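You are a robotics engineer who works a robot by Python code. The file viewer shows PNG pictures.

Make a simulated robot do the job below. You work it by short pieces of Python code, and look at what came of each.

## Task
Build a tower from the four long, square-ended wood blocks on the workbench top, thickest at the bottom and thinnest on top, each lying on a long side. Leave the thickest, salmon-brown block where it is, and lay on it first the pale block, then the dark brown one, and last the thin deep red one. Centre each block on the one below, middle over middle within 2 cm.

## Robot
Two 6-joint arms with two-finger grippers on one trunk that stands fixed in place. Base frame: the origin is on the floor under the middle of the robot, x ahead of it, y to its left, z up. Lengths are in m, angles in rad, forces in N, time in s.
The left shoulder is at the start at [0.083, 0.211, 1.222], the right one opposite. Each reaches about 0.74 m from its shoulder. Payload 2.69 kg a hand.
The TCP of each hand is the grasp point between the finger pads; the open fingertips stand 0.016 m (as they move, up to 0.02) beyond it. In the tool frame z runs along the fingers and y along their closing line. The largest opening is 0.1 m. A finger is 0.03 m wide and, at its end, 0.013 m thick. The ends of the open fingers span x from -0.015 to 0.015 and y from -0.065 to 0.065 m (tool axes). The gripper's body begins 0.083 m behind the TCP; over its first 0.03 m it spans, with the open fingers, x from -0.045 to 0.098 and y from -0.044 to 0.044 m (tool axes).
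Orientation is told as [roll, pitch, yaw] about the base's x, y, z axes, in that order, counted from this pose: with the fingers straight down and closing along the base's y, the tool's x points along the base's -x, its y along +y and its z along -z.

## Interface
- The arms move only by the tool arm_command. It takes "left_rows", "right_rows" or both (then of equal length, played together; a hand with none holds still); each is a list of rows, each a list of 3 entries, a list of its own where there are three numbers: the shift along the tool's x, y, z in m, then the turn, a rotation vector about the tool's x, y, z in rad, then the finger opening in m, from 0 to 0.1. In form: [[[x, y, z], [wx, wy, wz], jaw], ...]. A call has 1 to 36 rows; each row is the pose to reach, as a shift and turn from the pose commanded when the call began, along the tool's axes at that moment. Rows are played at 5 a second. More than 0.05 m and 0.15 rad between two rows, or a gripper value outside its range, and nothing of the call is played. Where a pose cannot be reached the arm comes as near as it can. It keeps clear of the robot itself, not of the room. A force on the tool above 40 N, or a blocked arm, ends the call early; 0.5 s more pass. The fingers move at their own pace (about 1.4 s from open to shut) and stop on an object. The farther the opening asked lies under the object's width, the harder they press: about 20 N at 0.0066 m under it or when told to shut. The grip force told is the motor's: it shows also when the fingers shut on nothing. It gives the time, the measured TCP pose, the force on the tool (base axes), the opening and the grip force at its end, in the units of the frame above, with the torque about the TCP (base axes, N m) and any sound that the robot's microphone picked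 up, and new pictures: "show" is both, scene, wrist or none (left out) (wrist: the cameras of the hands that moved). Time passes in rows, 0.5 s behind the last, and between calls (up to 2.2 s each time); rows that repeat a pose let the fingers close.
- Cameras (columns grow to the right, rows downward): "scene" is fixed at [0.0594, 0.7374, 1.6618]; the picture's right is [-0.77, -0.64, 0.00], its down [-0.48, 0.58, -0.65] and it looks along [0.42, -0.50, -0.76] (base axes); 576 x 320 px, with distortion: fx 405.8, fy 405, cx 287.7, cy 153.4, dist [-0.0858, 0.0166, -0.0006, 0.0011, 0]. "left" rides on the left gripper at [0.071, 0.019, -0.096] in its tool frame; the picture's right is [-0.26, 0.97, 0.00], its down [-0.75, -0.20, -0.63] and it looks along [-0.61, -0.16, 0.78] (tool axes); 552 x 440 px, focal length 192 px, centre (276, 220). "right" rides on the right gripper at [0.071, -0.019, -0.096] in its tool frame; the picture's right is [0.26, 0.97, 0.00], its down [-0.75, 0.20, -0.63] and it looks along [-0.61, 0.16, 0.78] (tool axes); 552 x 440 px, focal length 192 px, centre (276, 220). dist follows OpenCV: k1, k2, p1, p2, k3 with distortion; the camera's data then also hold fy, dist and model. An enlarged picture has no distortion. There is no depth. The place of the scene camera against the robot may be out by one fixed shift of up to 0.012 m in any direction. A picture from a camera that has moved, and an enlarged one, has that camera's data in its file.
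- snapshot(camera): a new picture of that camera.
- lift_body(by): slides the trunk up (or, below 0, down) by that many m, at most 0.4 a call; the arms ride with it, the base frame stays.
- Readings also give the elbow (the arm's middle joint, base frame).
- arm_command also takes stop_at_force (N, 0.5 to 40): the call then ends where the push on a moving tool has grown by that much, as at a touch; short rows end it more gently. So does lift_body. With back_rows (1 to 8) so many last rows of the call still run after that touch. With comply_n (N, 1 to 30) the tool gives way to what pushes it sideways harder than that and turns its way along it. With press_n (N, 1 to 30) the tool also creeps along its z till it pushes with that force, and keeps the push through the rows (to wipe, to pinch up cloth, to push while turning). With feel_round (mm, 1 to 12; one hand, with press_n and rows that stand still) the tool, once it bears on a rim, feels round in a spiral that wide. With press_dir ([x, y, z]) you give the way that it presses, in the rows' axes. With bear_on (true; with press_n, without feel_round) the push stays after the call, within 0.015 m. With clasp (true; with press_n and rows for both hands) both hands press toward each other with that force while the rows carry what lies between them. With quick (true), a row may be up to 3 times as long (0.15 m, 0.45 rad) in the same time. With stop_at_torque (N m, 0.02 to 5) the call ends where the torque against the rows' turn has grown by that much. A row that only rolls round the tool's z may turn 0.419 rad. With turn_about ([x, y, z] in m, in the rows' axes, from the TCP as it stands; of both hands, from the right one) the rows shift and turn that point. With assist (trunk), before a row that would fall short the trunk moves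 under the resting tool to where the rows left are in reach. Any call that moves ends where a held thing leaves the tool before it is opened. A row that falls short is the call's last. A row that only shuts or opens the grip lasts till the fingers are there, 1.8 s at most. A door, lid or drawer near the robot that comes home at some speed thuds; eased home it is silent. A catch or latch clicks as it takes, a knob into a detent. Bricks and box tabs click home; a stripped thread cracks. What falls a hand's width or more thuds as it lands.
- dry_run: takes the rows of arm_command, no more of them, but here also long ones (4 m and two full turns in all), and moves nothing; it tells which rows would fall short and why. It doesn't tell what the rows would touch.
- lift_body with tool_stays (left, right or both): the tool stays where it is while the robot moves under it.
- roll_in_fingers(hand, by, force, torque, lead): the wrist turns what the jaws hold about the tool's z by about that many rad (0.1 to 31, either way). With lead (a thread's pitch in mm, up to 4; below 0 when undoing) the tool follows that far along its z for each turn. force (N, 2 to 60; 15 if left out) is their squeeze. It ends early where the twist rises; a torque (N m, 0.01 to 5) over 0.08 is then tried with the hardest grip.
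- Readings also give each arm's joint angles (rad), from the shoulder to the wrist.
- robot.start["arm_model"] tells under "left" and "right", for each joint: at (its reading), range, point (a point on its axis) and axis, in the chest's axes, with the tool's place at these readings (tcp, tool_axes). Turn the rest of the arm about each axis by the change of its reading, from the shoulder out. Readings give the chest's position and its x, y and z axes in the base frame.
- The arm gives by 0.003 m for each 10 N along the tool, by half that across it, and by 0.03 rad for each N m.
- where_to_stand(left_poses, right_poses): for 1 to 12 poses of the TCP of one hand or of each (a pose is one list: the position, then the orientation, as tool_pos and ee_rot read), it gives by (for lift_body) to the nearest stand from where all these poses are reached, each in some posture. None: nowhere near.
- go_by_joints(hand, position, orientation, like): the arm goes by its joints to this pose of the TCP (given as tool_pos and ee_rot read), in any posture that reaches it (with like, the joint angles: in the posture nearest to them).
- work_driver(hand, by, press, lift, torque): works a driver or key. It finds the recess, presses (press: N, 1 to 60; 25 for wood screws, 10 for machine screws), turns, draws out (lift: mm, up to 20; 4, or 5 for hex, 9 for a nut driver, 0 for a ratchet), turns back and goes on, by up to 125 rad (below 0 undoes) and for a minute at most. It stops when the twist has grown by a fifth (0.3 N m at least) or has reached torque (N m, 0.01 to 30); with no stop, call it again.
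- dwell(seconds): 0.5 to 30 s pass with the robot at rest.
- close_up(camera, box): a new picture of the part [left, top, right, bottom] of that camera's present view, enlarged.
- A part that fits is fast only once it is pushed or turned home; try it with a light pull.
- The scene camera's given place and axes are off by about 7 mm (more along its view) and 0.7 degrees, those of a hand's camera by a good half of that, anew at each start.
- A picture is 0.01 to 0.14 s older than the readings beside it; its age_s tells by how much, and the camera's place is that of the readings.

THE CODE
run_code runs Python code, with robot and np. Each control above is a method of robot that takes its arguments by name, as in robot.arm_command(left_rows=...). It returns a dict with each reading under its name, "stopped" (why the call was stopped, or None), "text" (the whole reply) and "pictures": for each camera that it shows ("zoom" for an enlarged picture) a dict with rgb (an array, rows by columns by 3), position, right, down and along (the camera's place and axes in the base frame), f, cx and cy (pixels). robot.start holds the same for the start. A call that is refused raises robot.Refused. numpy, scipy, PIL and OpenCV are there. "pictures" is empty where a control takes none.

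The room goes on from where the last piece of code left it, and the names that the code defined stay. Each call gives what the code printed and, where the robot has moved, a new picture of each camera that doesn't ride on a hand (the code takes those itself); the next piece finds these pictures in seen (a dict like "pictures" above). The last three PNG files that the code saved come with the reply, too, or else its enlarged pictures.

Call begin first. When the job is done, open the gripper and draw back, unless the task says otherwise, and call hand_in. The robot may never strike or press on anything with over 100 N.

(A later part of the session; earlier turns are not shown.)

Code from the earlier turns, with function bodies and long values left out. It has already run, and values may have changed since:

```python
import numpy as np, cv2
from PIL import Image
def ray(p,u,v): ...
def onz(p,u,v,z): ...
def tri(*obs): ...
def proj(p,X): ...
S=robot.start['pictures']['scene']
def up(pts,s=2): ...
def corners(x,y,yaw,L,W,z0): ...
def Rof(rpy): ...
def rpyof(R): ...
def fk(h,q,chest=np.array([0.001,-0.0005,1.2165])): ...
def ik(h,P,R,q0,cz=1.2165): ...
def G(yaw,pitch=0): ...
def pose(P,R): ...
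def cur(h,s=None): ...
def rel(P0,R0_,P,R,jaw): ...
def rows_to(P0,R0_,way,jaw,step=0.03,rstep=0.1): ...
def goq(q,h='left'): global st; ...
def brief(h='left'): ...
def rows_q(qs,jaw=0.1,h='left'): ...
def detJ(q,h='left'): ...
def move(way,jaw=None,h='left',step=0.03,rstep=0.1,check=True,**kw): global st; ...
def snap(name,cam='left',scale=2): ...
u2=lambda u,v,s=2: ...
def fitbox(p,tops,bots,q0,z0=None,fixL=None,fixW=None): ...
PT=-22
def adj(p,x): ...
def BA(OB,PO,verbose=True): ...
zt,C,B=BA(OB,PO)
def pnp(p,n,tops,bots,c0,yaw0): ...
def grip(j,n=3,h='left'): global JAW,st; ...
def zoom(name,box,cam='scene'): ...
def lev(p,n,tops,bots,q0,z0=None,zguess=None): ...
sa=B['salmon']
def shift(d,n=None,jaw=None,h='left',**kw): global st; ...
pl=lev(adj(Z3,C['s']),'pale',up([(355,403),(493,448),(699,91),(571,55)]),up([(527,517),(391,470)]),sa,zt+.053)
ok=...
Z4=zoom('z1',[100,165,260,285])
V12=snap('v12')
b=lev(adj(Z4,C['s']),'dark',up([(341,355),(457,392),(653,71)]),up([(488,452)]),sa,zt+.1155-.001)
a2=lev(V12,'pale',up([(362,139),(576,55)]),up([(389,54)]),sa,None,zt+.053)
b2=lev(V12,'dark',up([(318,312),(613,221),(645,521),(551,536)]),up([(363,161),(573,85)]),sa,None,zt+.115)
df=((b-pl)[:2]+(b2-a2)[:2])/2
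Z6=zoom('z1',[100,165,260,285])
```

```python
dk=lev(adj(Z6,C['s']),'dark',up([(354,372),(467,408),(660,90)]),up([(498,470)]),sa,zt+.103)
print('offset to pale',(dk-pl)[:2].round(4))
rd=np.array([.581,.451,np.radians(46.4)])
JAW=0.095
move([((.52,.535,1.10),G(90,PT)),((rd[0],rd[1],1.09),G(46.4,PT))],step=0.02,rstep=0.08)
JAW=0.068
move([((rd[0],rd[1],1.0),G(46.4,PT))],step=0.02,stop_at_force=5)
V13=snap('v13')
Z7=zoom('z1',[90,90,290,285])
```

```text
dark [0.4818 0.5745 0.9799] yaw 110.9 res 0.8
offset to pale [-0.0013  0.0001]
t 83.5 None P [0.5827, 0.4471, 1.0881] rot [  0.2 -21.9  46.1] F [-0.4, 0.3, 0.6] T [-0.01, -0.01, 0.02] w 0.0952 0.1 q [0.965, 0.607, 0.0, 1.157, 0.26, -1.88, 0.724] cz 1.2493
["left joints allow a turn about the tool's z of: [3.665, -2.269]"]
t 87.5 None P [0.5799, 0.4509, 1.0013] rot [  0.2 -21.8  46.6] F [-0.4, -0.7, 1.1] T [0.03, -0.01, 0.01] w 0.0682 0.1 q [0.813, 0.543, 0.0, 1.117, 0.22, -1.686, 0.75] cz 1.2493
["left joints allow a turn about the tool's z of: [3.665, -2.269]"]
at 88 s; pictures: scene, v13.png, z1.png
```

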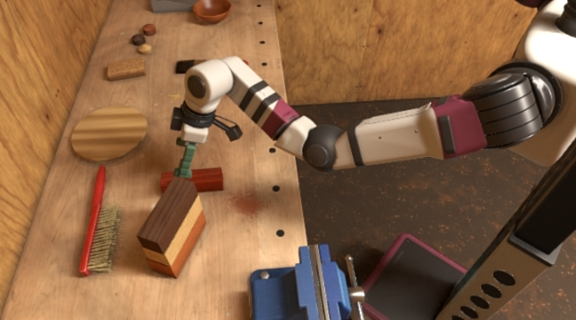

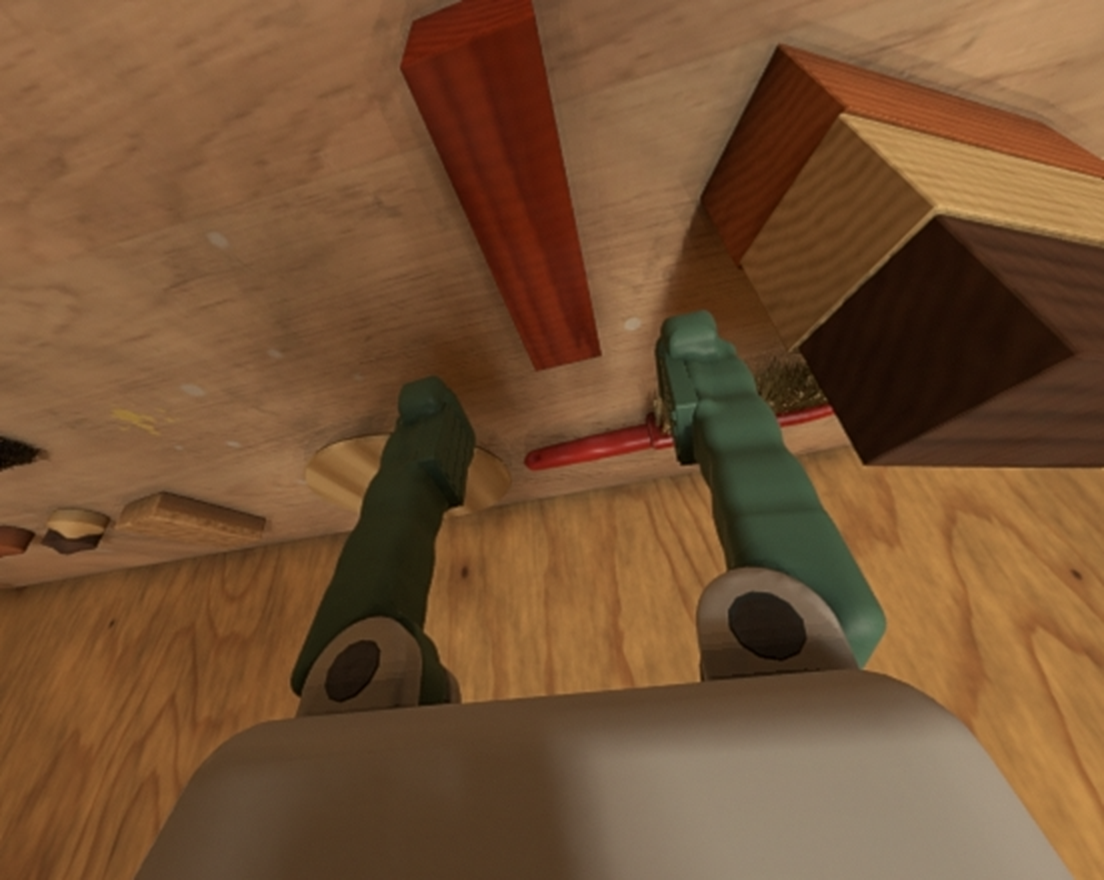

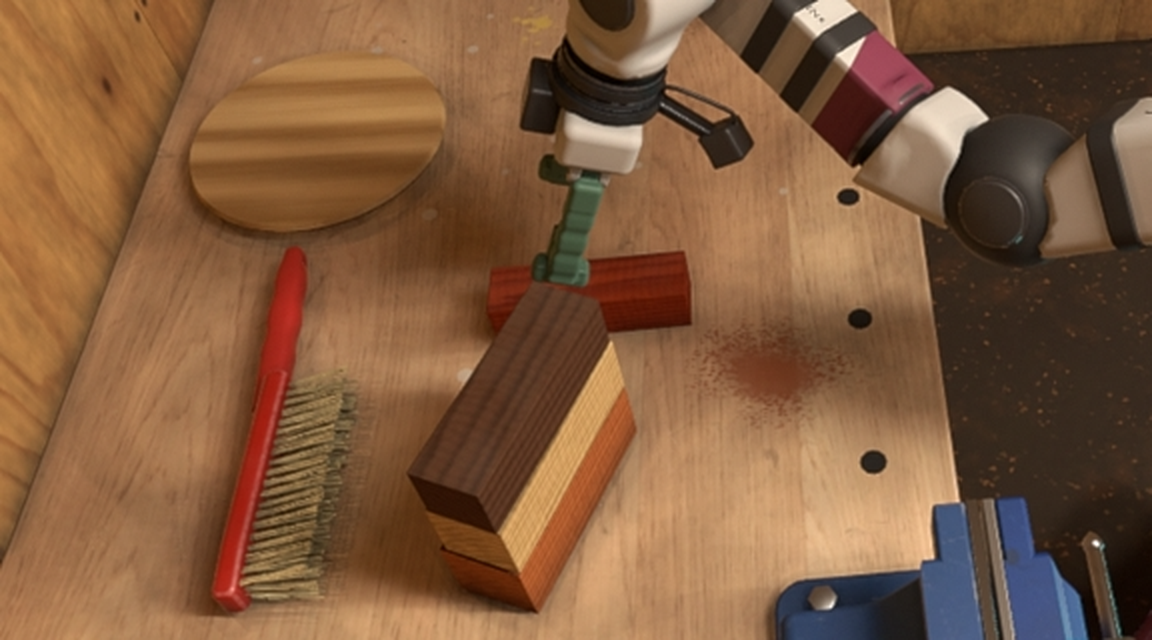

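```python
rr=lev(V13,'red',up([(400,68),(538,22),(601,354),(536,371)]),up([(412,21)]),rd,None,zt)
ax=np.array([np.cos(rr[2]),np.sin(rr[2]),0]);lat=np.array([-ax[1],ax[0],0])
tg=np.r_[rr[:2],0]-0.002*lat;print(tg)
move([((tg[0],tg[1],.95),G(46.5,PT)),((tg[0],tg[1],.906),G(46.5,PT))],step=0.01,stop_at_force=3)
V14=snap('v14')
Z8=zoom('z1',[90,90,290,285])
```

```text
red [0.5809 0.452  0.8757] yaw 46.2 res 2.0
[0.58234243 0.4505966  0.        ]
t 91.6 None P [0.5841, 0.4517, 0.9059] rot [ -0.2 -22.2  46.4] F [0.5, 0.2, 0.9] T [0.01, -0.02, -0.03] w 0.0682 0.0 q [0.777, 0.457, 0.0, 0.813, 0.157, -1.332, 0.737] cz 1.2493
["left joints allow a turn about the tool's z of: [3.665, -2.269]"]
at 92 s; pictures: scene, v14.png, z1.png
```

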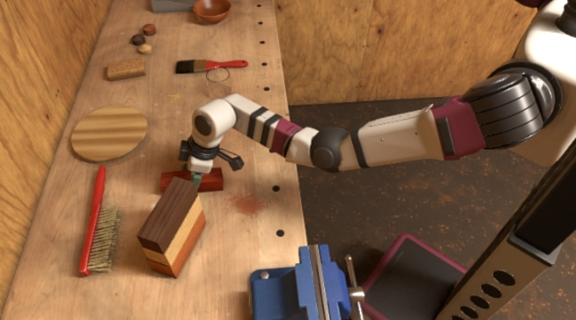

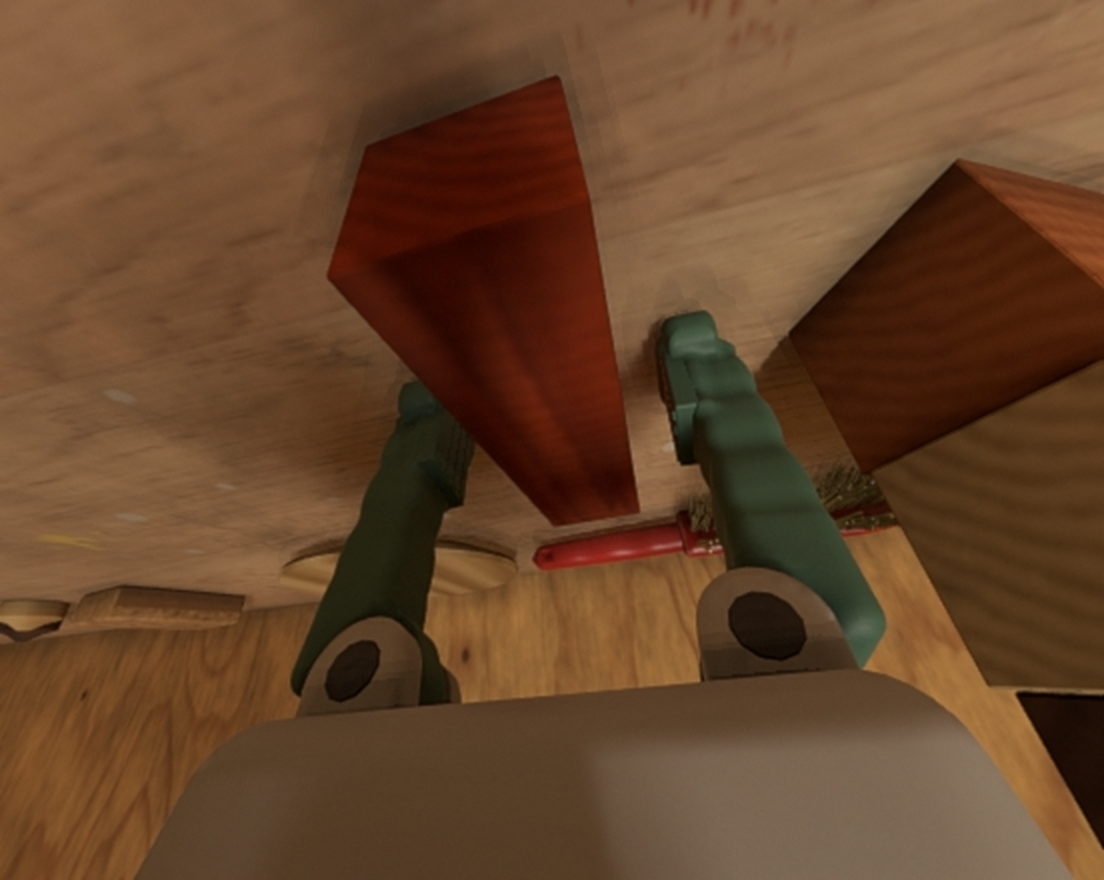

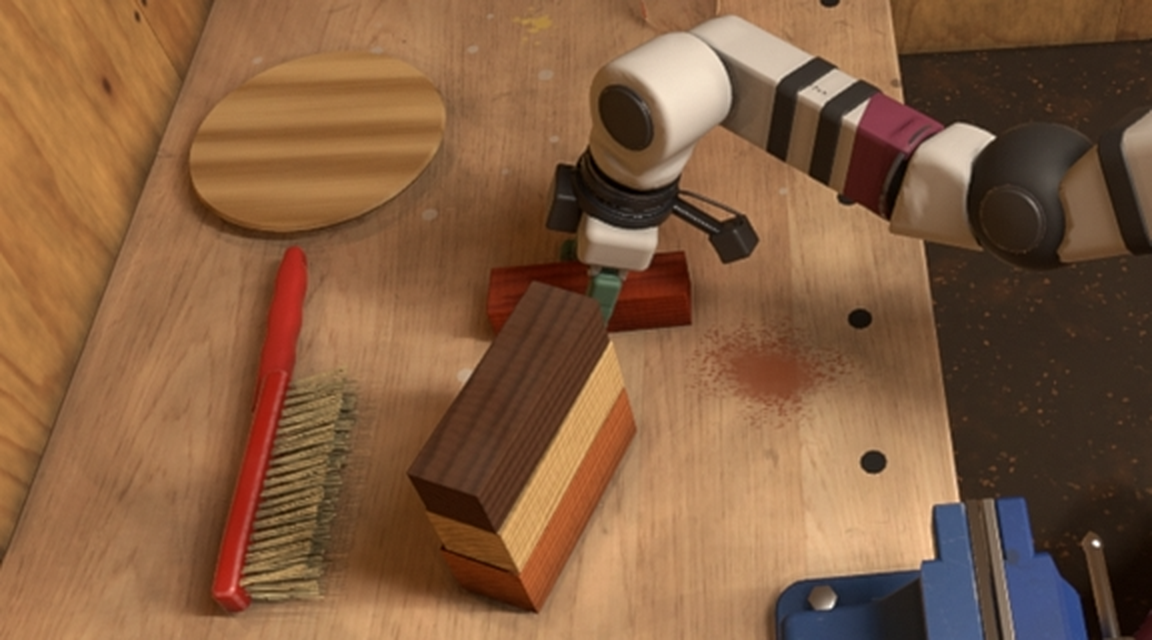

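```python
rr=lev(V14,'red',up([(327,277),(589,198),(639,512),(555,525)]),up([(366,147),(557,74)]),rd,None,zt)
P,R=cur('left');e=np.r_[rr[:2],P[2]]-P;print('along',e@ax,'lat',e@lat)
shift(ax*(e@ax)*.8+lat*(e@lat-0.0025)*.8+[0,0,-.0005],2,stop_at_force=5)
grip(0.05,2);grip(0.028,4)
GR=cur('left')
shift([0,0,.04],4)
P,R=cur('left')
move([((.583,.448,1.10),G(46.4,-22.2))],step=0.02)
V15=snap('v15')
```

```text
red [0.5807 0.4513 0.8765] yaw 46.6 res 0.9
along -0.0026171251575696237 lat 0.002148996162620323
t 92.4 None P [0.5834, 0.4498, 0.9042] rot [ -0.2 -22.2  46.4] F [-0.1, 0.8, 0.0] T [-0.02, 0.01, -0.01] w 0.0682 0.0 q [0.768, 0.452, 0.0, 0.829, 0.152, -1.337, 0.744] cz 1.2493
t 93.3 None P [0.5835, 0.4506, 0.9033] rot [ -0.2 -22.2  46.4] F [-0.9, -0.5, 0.4] T [-0.02, -0.01, 0.01] w 0.0501 0.1 q [0.768, 0.454, 0.0, 0.831, 0.154, -1.34, 0.742] cz 1.2493
t 94.9 None P [0.5834, 0.4498, 0.9027] rot [ -0.2 -22.2  46.4] F [1.4, -0.5, -0.6] T [0.0, -0.03, -0.02] w 0.0398 20.2 q [0.764, 0.452, 0.0, 0.838, 0.152, -1.344, 0.744] cz 1.2493
t 96.1 None P [0.5832, 0.4505, 0.9437] rot [ -0.2 -22.1  46.4] F [1.0, -0.4, -2.1] T [-0.02, 0.02, -0.03] w 0.0398 20.0 q [0.773, 0.489, 0.0, 0.979, 0.18, -1.496, 0.745] cz 1.2493
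t 98.2 None P [0.5811, 0.4475, 1.098] rot [ -0.2 -22.2  46.4] F [0.2, 0.3, -1.2] T [0.01, -0.01, -0.03] w 0.0398 20.0 q [0.972, 0.62, 0.0, 1.183, 0.272, -1.906, 0.731] cz 1.2493
["left joints allow a turn about the tool's z of: [3.665, -2.269]"]
at 98 s; pictures: scene, v15.png
```

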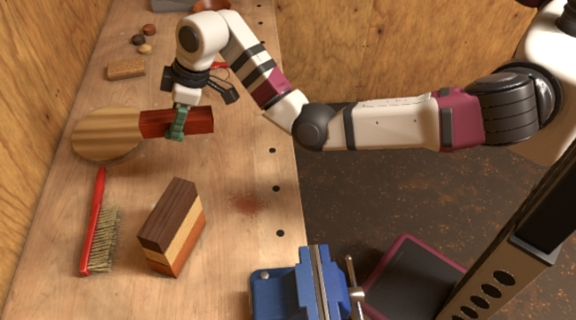

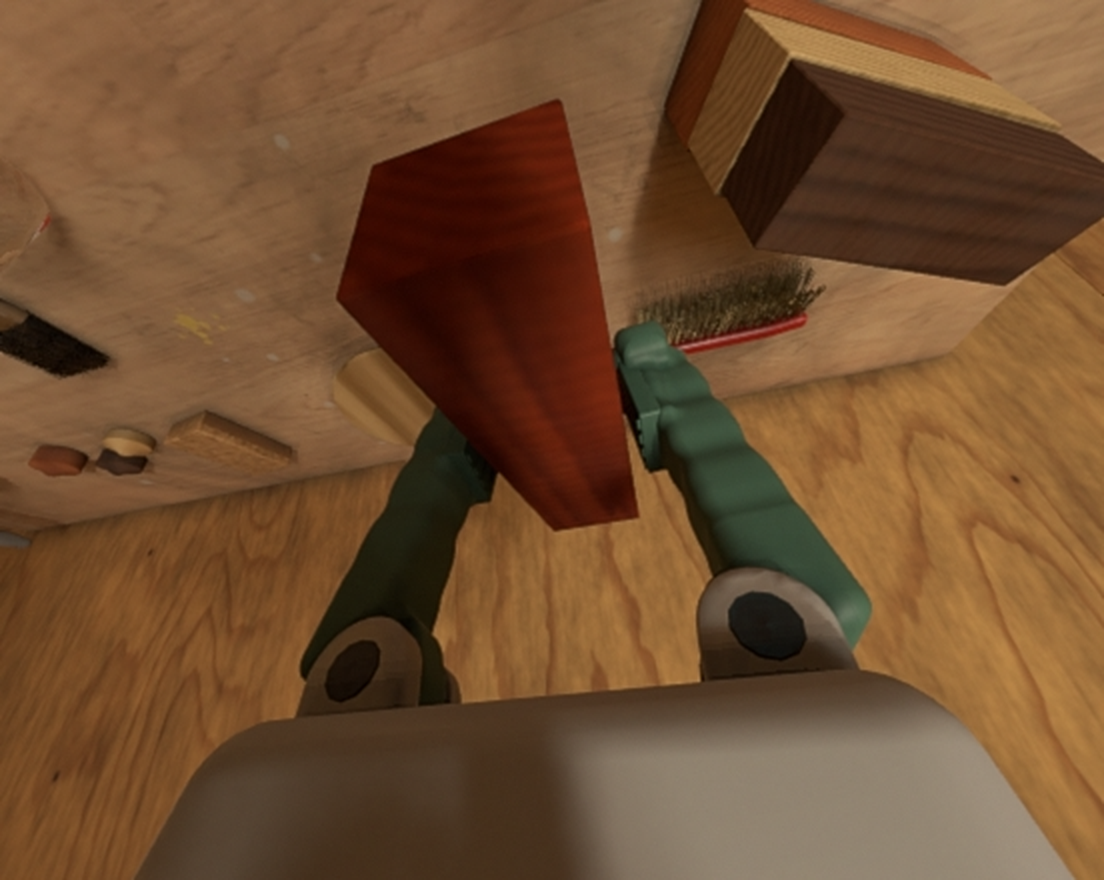

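```python
st=robot.lift_body(by=0.025);brief()
ok=move([((.53,.52,1.10),G(85,-22.2)),((.483,.5745,1.095),G(110.8,-22.2))],step=0.015,rstep=0.06)
if ok:
    move([((.483,.5745,1.064),G(110.8,-22.2))],step=0.01,stop_at_force=4)
    st=robot.dwell(seconds=0.6);brief()
Z9=zoom('z1',[100,150,260,285])
V16=snap('v16')
```

```text
t 99.2 None P [0.583, 0.4482, 1.1227] rot [ -0.2 -22.2  46.4] F [0.5, 0.5, -1.0] T [-0.03, 0.0, 0.01] w 0.0398 20.7 q [0.977, 0.62, 0.0, 1.178, 0.271, -1.906, 0.73] cz 1.2725
t 104.1 None P [0.4816, 0.5733, 1.097] rot [ -0.3 -22.6 111. ] F [0.2, 0.6, -1.3] T [0.01, 0.01, 0.01] w 0.0398 19.8 q [0.983, 0.798, 0.0, 0.787, 0.155, -1.915, 1.527] cz 1.2724
["left joints allow a turn about the tool's z of: [4.538, -1.396]"]
t 105.8 None P [0.4829, 0.5743, 1.0643] rot [  0.2 -22.  110.8] F [0.1, 0.9, -1.7] T [-0.03, -0.03, 0.01] w 0.0398 20.2 q [0.955, 0.771, 0.0, 0.723, 0.161, -1.831, 1.541] cz 1.2724
["left joints allow a turn about the tool's z of: [4.538, -1.396]"]
t 106.4 None P [0.4828, 0.5743, 1.0644] rot [  0.2 -22.  110.8] F [-0.1, -0.3, -1.2] T [0.02, 0.02, -0.01] w 0.0398 19.7 q [0.955, 0.771, 0.0, 0.724, 0.162, -1.831, 1.541] cz 1.2724
at 106 s; pictures: scene, z1.png, v16.png
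```

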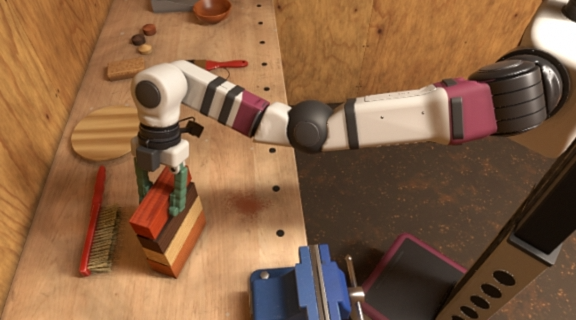

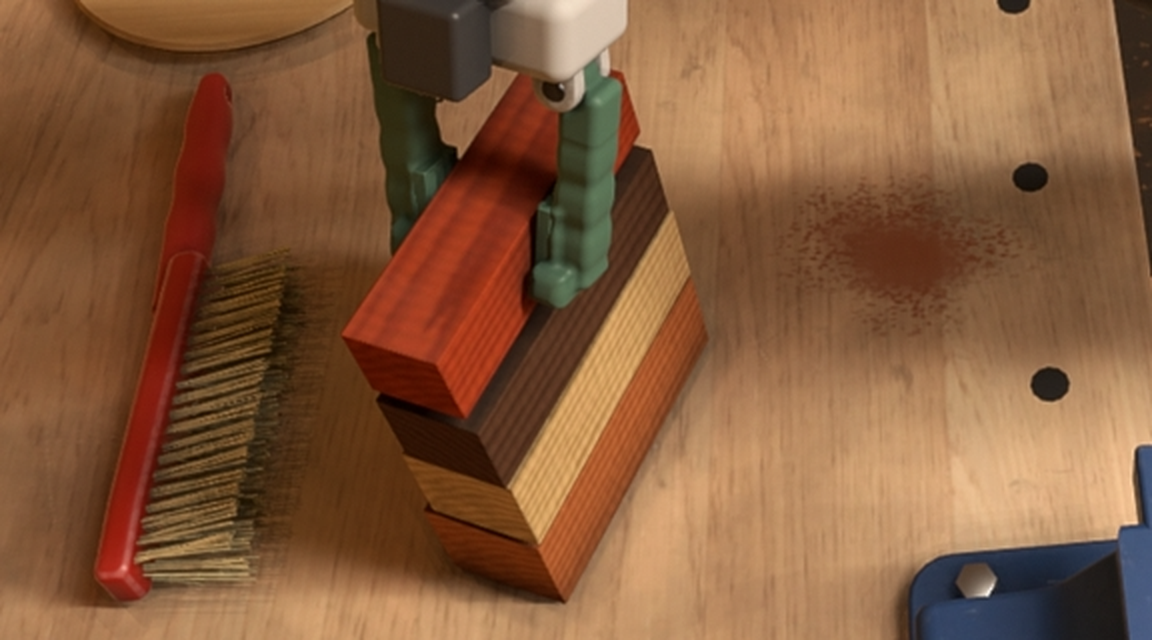

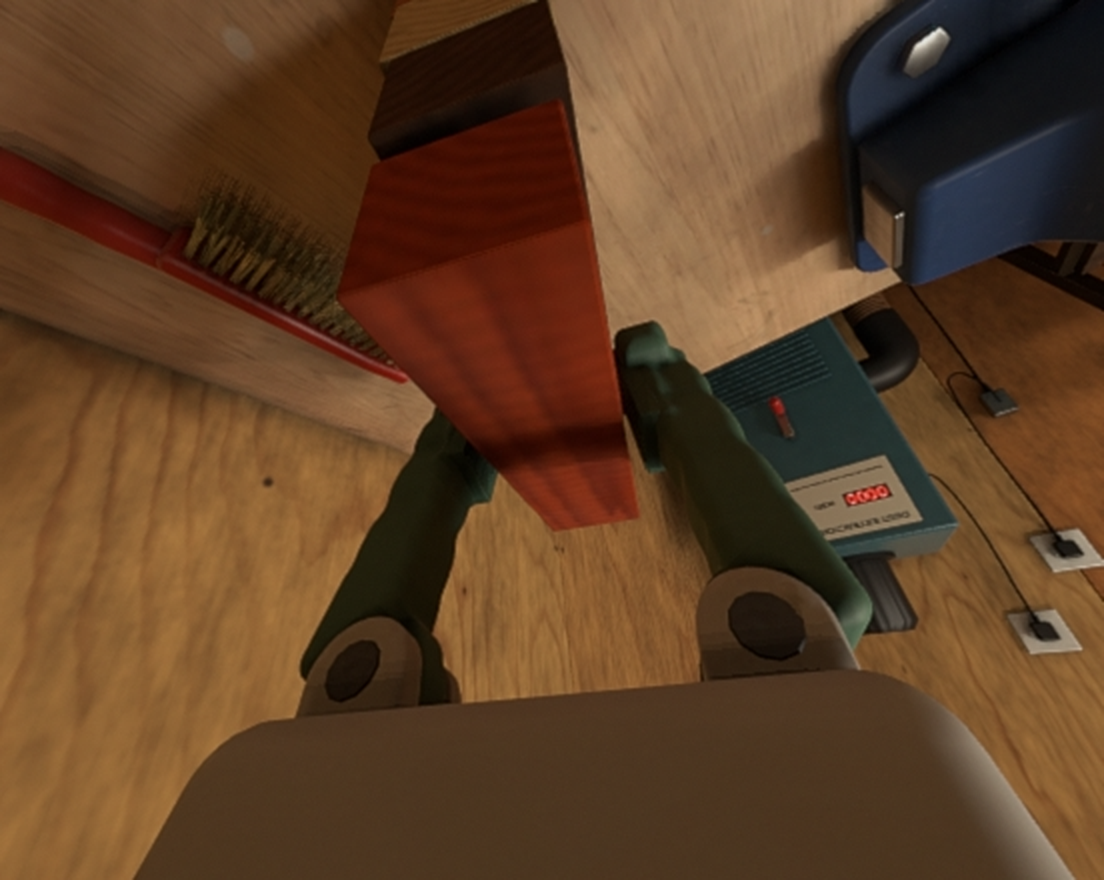

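```python
b=lev(adj(Z9,C['s']),'red',up([(341,334),(436,364),(622,73)]),up([(467,419),(640,131)]),sa,zt+.1617-.002)
df=(b-dk)[:2];print('scene diff',df)
assert np.linalg.norm(df)<.008
shift([-df[0]*.7,-df[1]*.7,-.004],2)
st=robot.dwell(seconds=0.6);brief()
shift([0,0,-.014],14,stop_at_force=3)
st=robot.dwell(seconds=0.8);brief()
Z10=zoom('z1',[100,150,260,285])
```

```text
red [0.481  0.5755 1.0366] yaw 111.0 res 1.1
scene diff [-0.00086034  0.00098201]
t 107.3 None P [0.4822, 0.573, 1.0602] rot [  0.2 -22.  110.8] F [-0.3, 0.4, -2.4] T [0.0, 0.02, 0.02] w 0.0398 20.1 q [0.951, 0.764, 0.0, 0.717, 0.161, -1.819, 1.545] cz 1.2724
t 107.9 None P [0.4826, 0.5735, 1.0602] rot [  0.2 -22.  110.8] F [-0.4, -0.7, -3.0] T [-0.05, -0.01, -0.01] w 0.0398 19.6 q [0.955, 0.764, 0.0, 0.707, 0.157, -1.813, 1.543] cz 1.2724
t 110.2 stopped in row 9 (left hand): the force on the tool changed by as much as was asked; the commanded pose now lies on the row's line, as far along as the tool got P [0.4845, 0.574, 1.0537] rot [-1.000e-01 -2.220e+01  1.109e+02] F [0.0, -0.8, 1.2] T [0.12, -0.02, 0.01] w 0.0398 20.0 q [0.953, 0.756, 0.0, 0.686, 0.152, -1.789, 1.546] cz 1.2729
["stopped in row 9 (left hand): the force on the tool changed by as much as was asked; the commanded pose now lies on the row's line, as far along as the tool got"]
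t 111.0 None P [0.4845, 0.574, 1.0537] rot [-1.000e-01 -2.220e+01  1.109e+02] F [-0.4, -0.3, 0.4] T [0.09, -0.02, 0.01] w 0.0398 19.5 q [0.953, 0.756, 0.0, 0.686, 0.152, -1.789, 1.546] cz 1.2729
at 111 s; pictures: scene, z1.png
```

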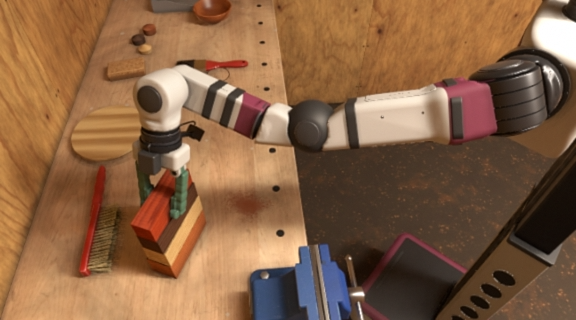

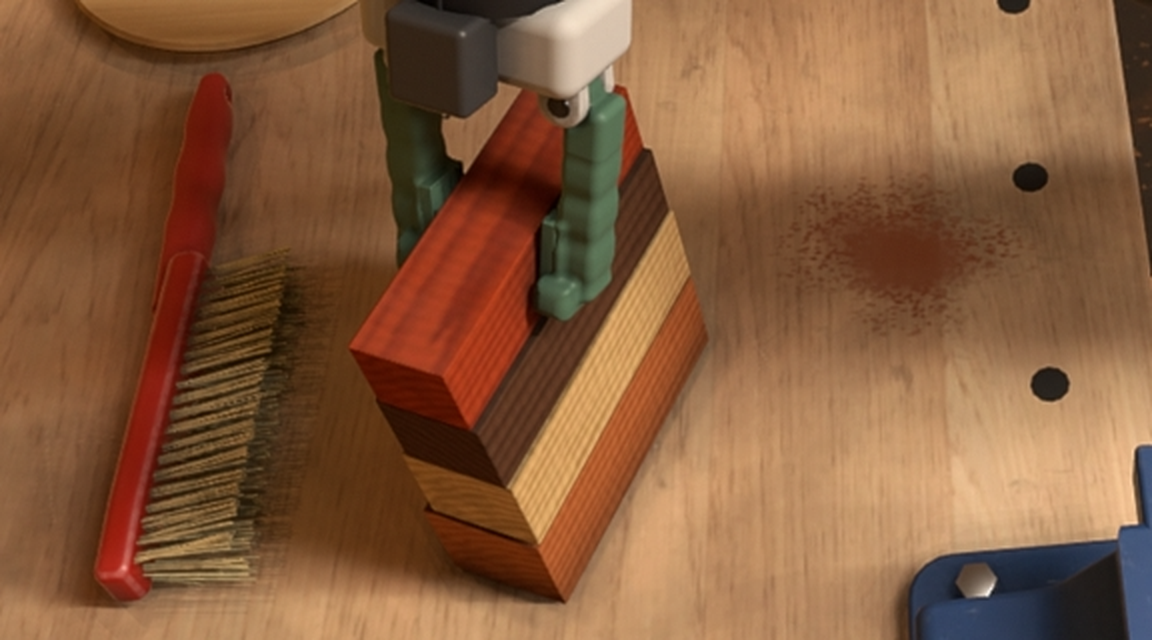

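```python
grip(0.05,3);grip(0.1,3)
shift([0,0,.025],4)
st=robot.lift_body(by=0.09);brief()
move([((.55,.47,1.17),G(80,-24)),((.60,.36,1.15),G(70,-24))],step=0.02,rstep=0.07)
st=robot.dwell(seconds=3);brief()
Z11=zoom('z1',[100,150,260,285])
V17=snap('v17')
```

```text
t 112.2 None P [0.4838, 0.5736, 1.0538] rot [ 1.000e-01 -2.230e+01  1.108e+02] F [-1.0, -1.4, -0.5] T [0.0, -0.02, 0.0] w 0.0496 0.1 q [0.944, 0.757, 0.0, 0.702, 0.155, -1.798, 1.55] cz 1.2729
t 113.8 None P [0.4841, 0.5727, 1.0533] rot [ 1.000e-01 -2.210e+01  1.109e+02] F [-0.4, -0.3, 0.3] T [0.03, -0.01, 0.03] w 0.0991 0.1 q [0.951, 0.756, 0.0, 0.688, 0.152, -1.791, 1.546] cz 1.2729
t 115.1 None P [0.4838, 0.5734, 1.0815] rot [ 1.000e-01 -2.210e+01  1.109e+02] F [0.0, -0.4, -0.4] T [0.02, -0.03, 0.0] w 0.0991 0.0 q [0.984, 0.78, 0.0, 0.723, 0.152, -1.859, 1.529] cz 1.2729
t 116.7 None P [0.4847, 0.5738, 1.1697] rot [  0.2 -22.1 110.8] F [0.1, 0.0, 0.3] T [0.0, 0.04, 0.03] w 0.0991 0.0 q [0.99, 0.782, 0.0, 0.714, 0.15, -1.855, 1.525] cz 1.361
t 120.2 None P [0.6009, 0.3586, 1.1506] rot [  0.3 -24.1  70. ] F [0.1, 0.7, -0.3] T [0.02, -0.01, 0.04] w 0.0991 0.0 q [1.035, 0.3, 0.0, 0.939, -0.101, -1.836, 1.21] cz 1.3617
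["left joints allow a turn about the tool's z of: [4.189, -1.745]"]
t 123.2 None P [0.6005, 0.3573, 1.151] rot [  0.2 -24.1  70.1] F [-0.4, 0.2, 0.6] T [0.0, 0.01, -0.03] w 0.0991 0.1 q [1.035, 0.302, 0.0, 0.937, -0.101, -1.834, 1.21] cz 1.3606
at 123 s; pictures: scene, z1.png, v17.png
```

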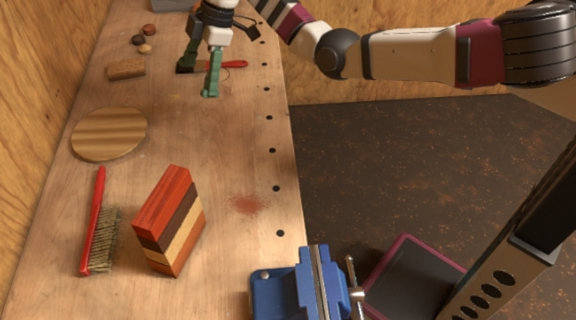

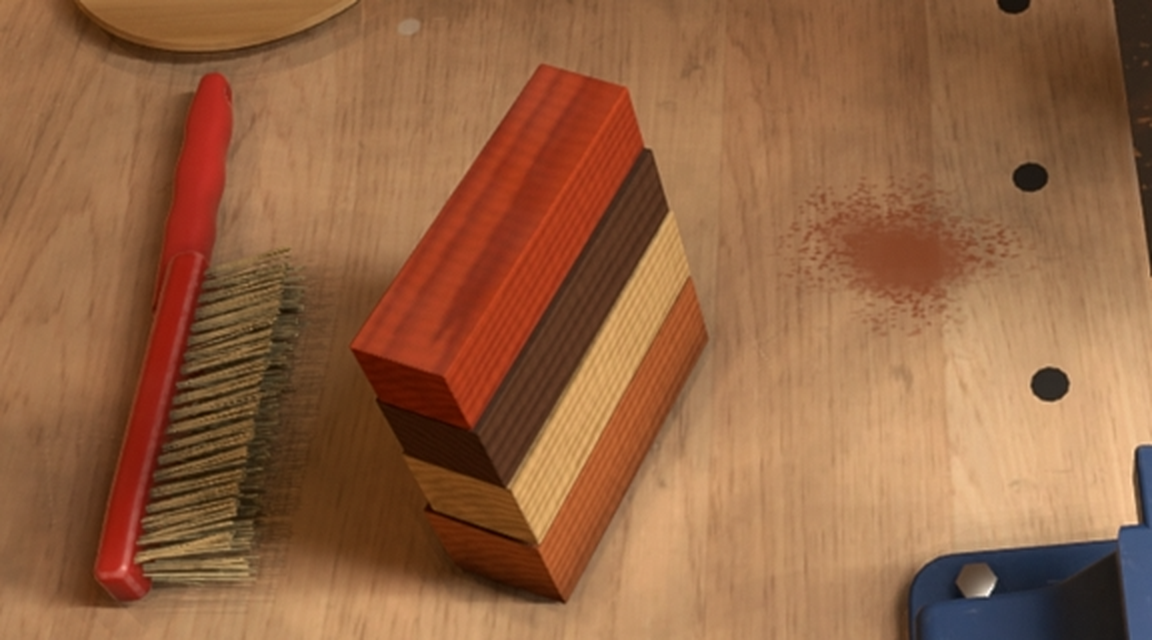

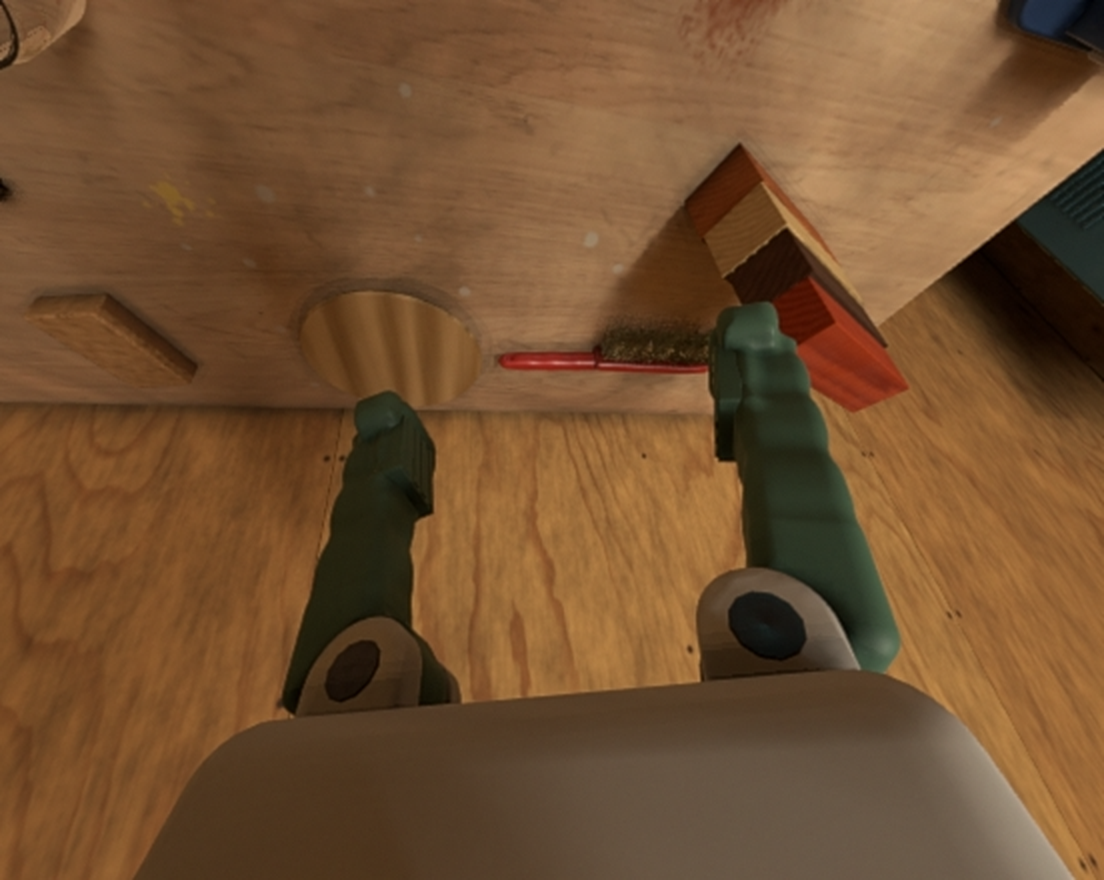

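```python
Zc=adj(Z11,C['s'])
f0=lev(Zc,'salmon',up([(424,510),(538,547),(691,278)]),up([(566,602),(708,339)]),sa,zt)
f1=lev(Zc,'pale',up([(404,457),(509,490),(671,211)]),up([(537,545)]),sa,zt+.053)
f2=lev(Zc,'dark',up([(376,400),(477,432),(651,149)]),up([(506,487)]),sa,zt+.102)
f3=lev(Zc,'red',up([(350,348),(443,376),(627,87),(541,64)]),up([(471,429)]),sa,zt+.146)
print('salmon moved',np.linalg.norm(f0[:2]-sa[:2]).round(4),'offsets',[np.linalg.norm(a[:2]-b[:2]).round(4) for a,b in [(f0,f1),(f1,f2),(f2,f3)]])
s=robot.snapshot(camera='scene')['pictures']['scene']
Image.fromarray(np.hstack([S['rgb'][:,:380],s['rgb'][:,:380]])).resize((1520,640),Image.LANCZOS).save('cmp.png')
s=robot.snapshot(camera='right')['pictures']['right'];Image.fromarray(s['rgb']).save('right.png')
```

```text
salmon [0.4831 0.576  0.8769] yaw 110.5 res 0.8
pale [0.4828 0.5751 0.9299] yaw 111.1 res 1.4
dark [0.4829 0.5742 0.9789] yaw 110.6 res 0.9
red [0.4842 0.5741 1.0229] yaw 110.8 res 1.2
salmon moved 0.0003 offsets [np.float64(0.001), np.float64(0.0009), np.float64(0.0013)]
at 123 s; pictures: cmp.png, right.png
```

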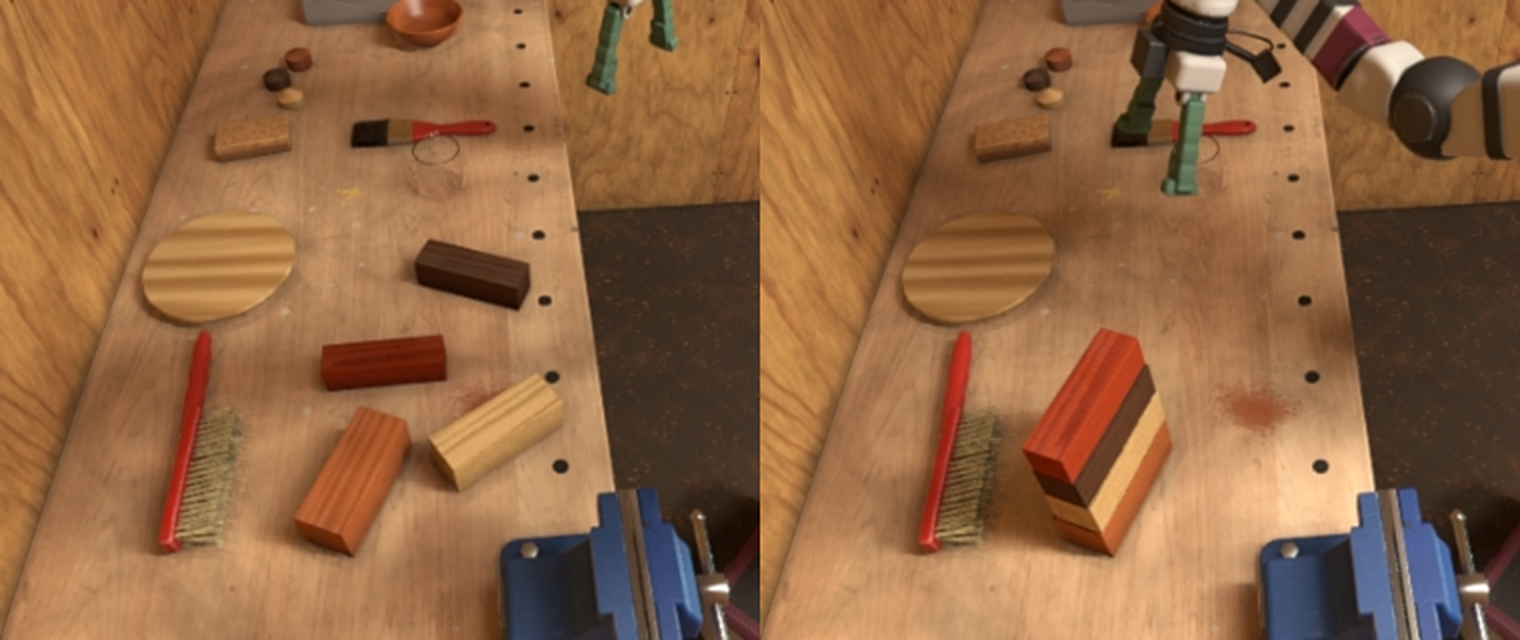

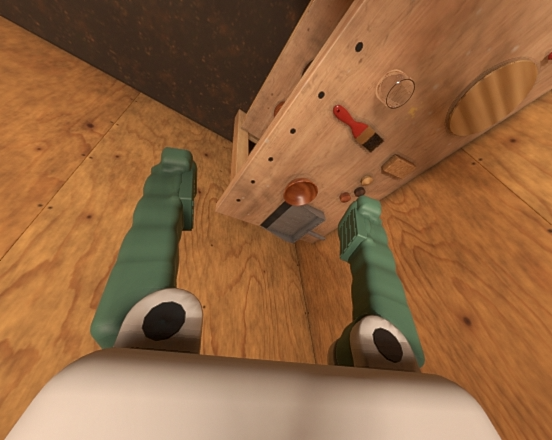

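Request:
hand_in()

```text
Handed in.
```

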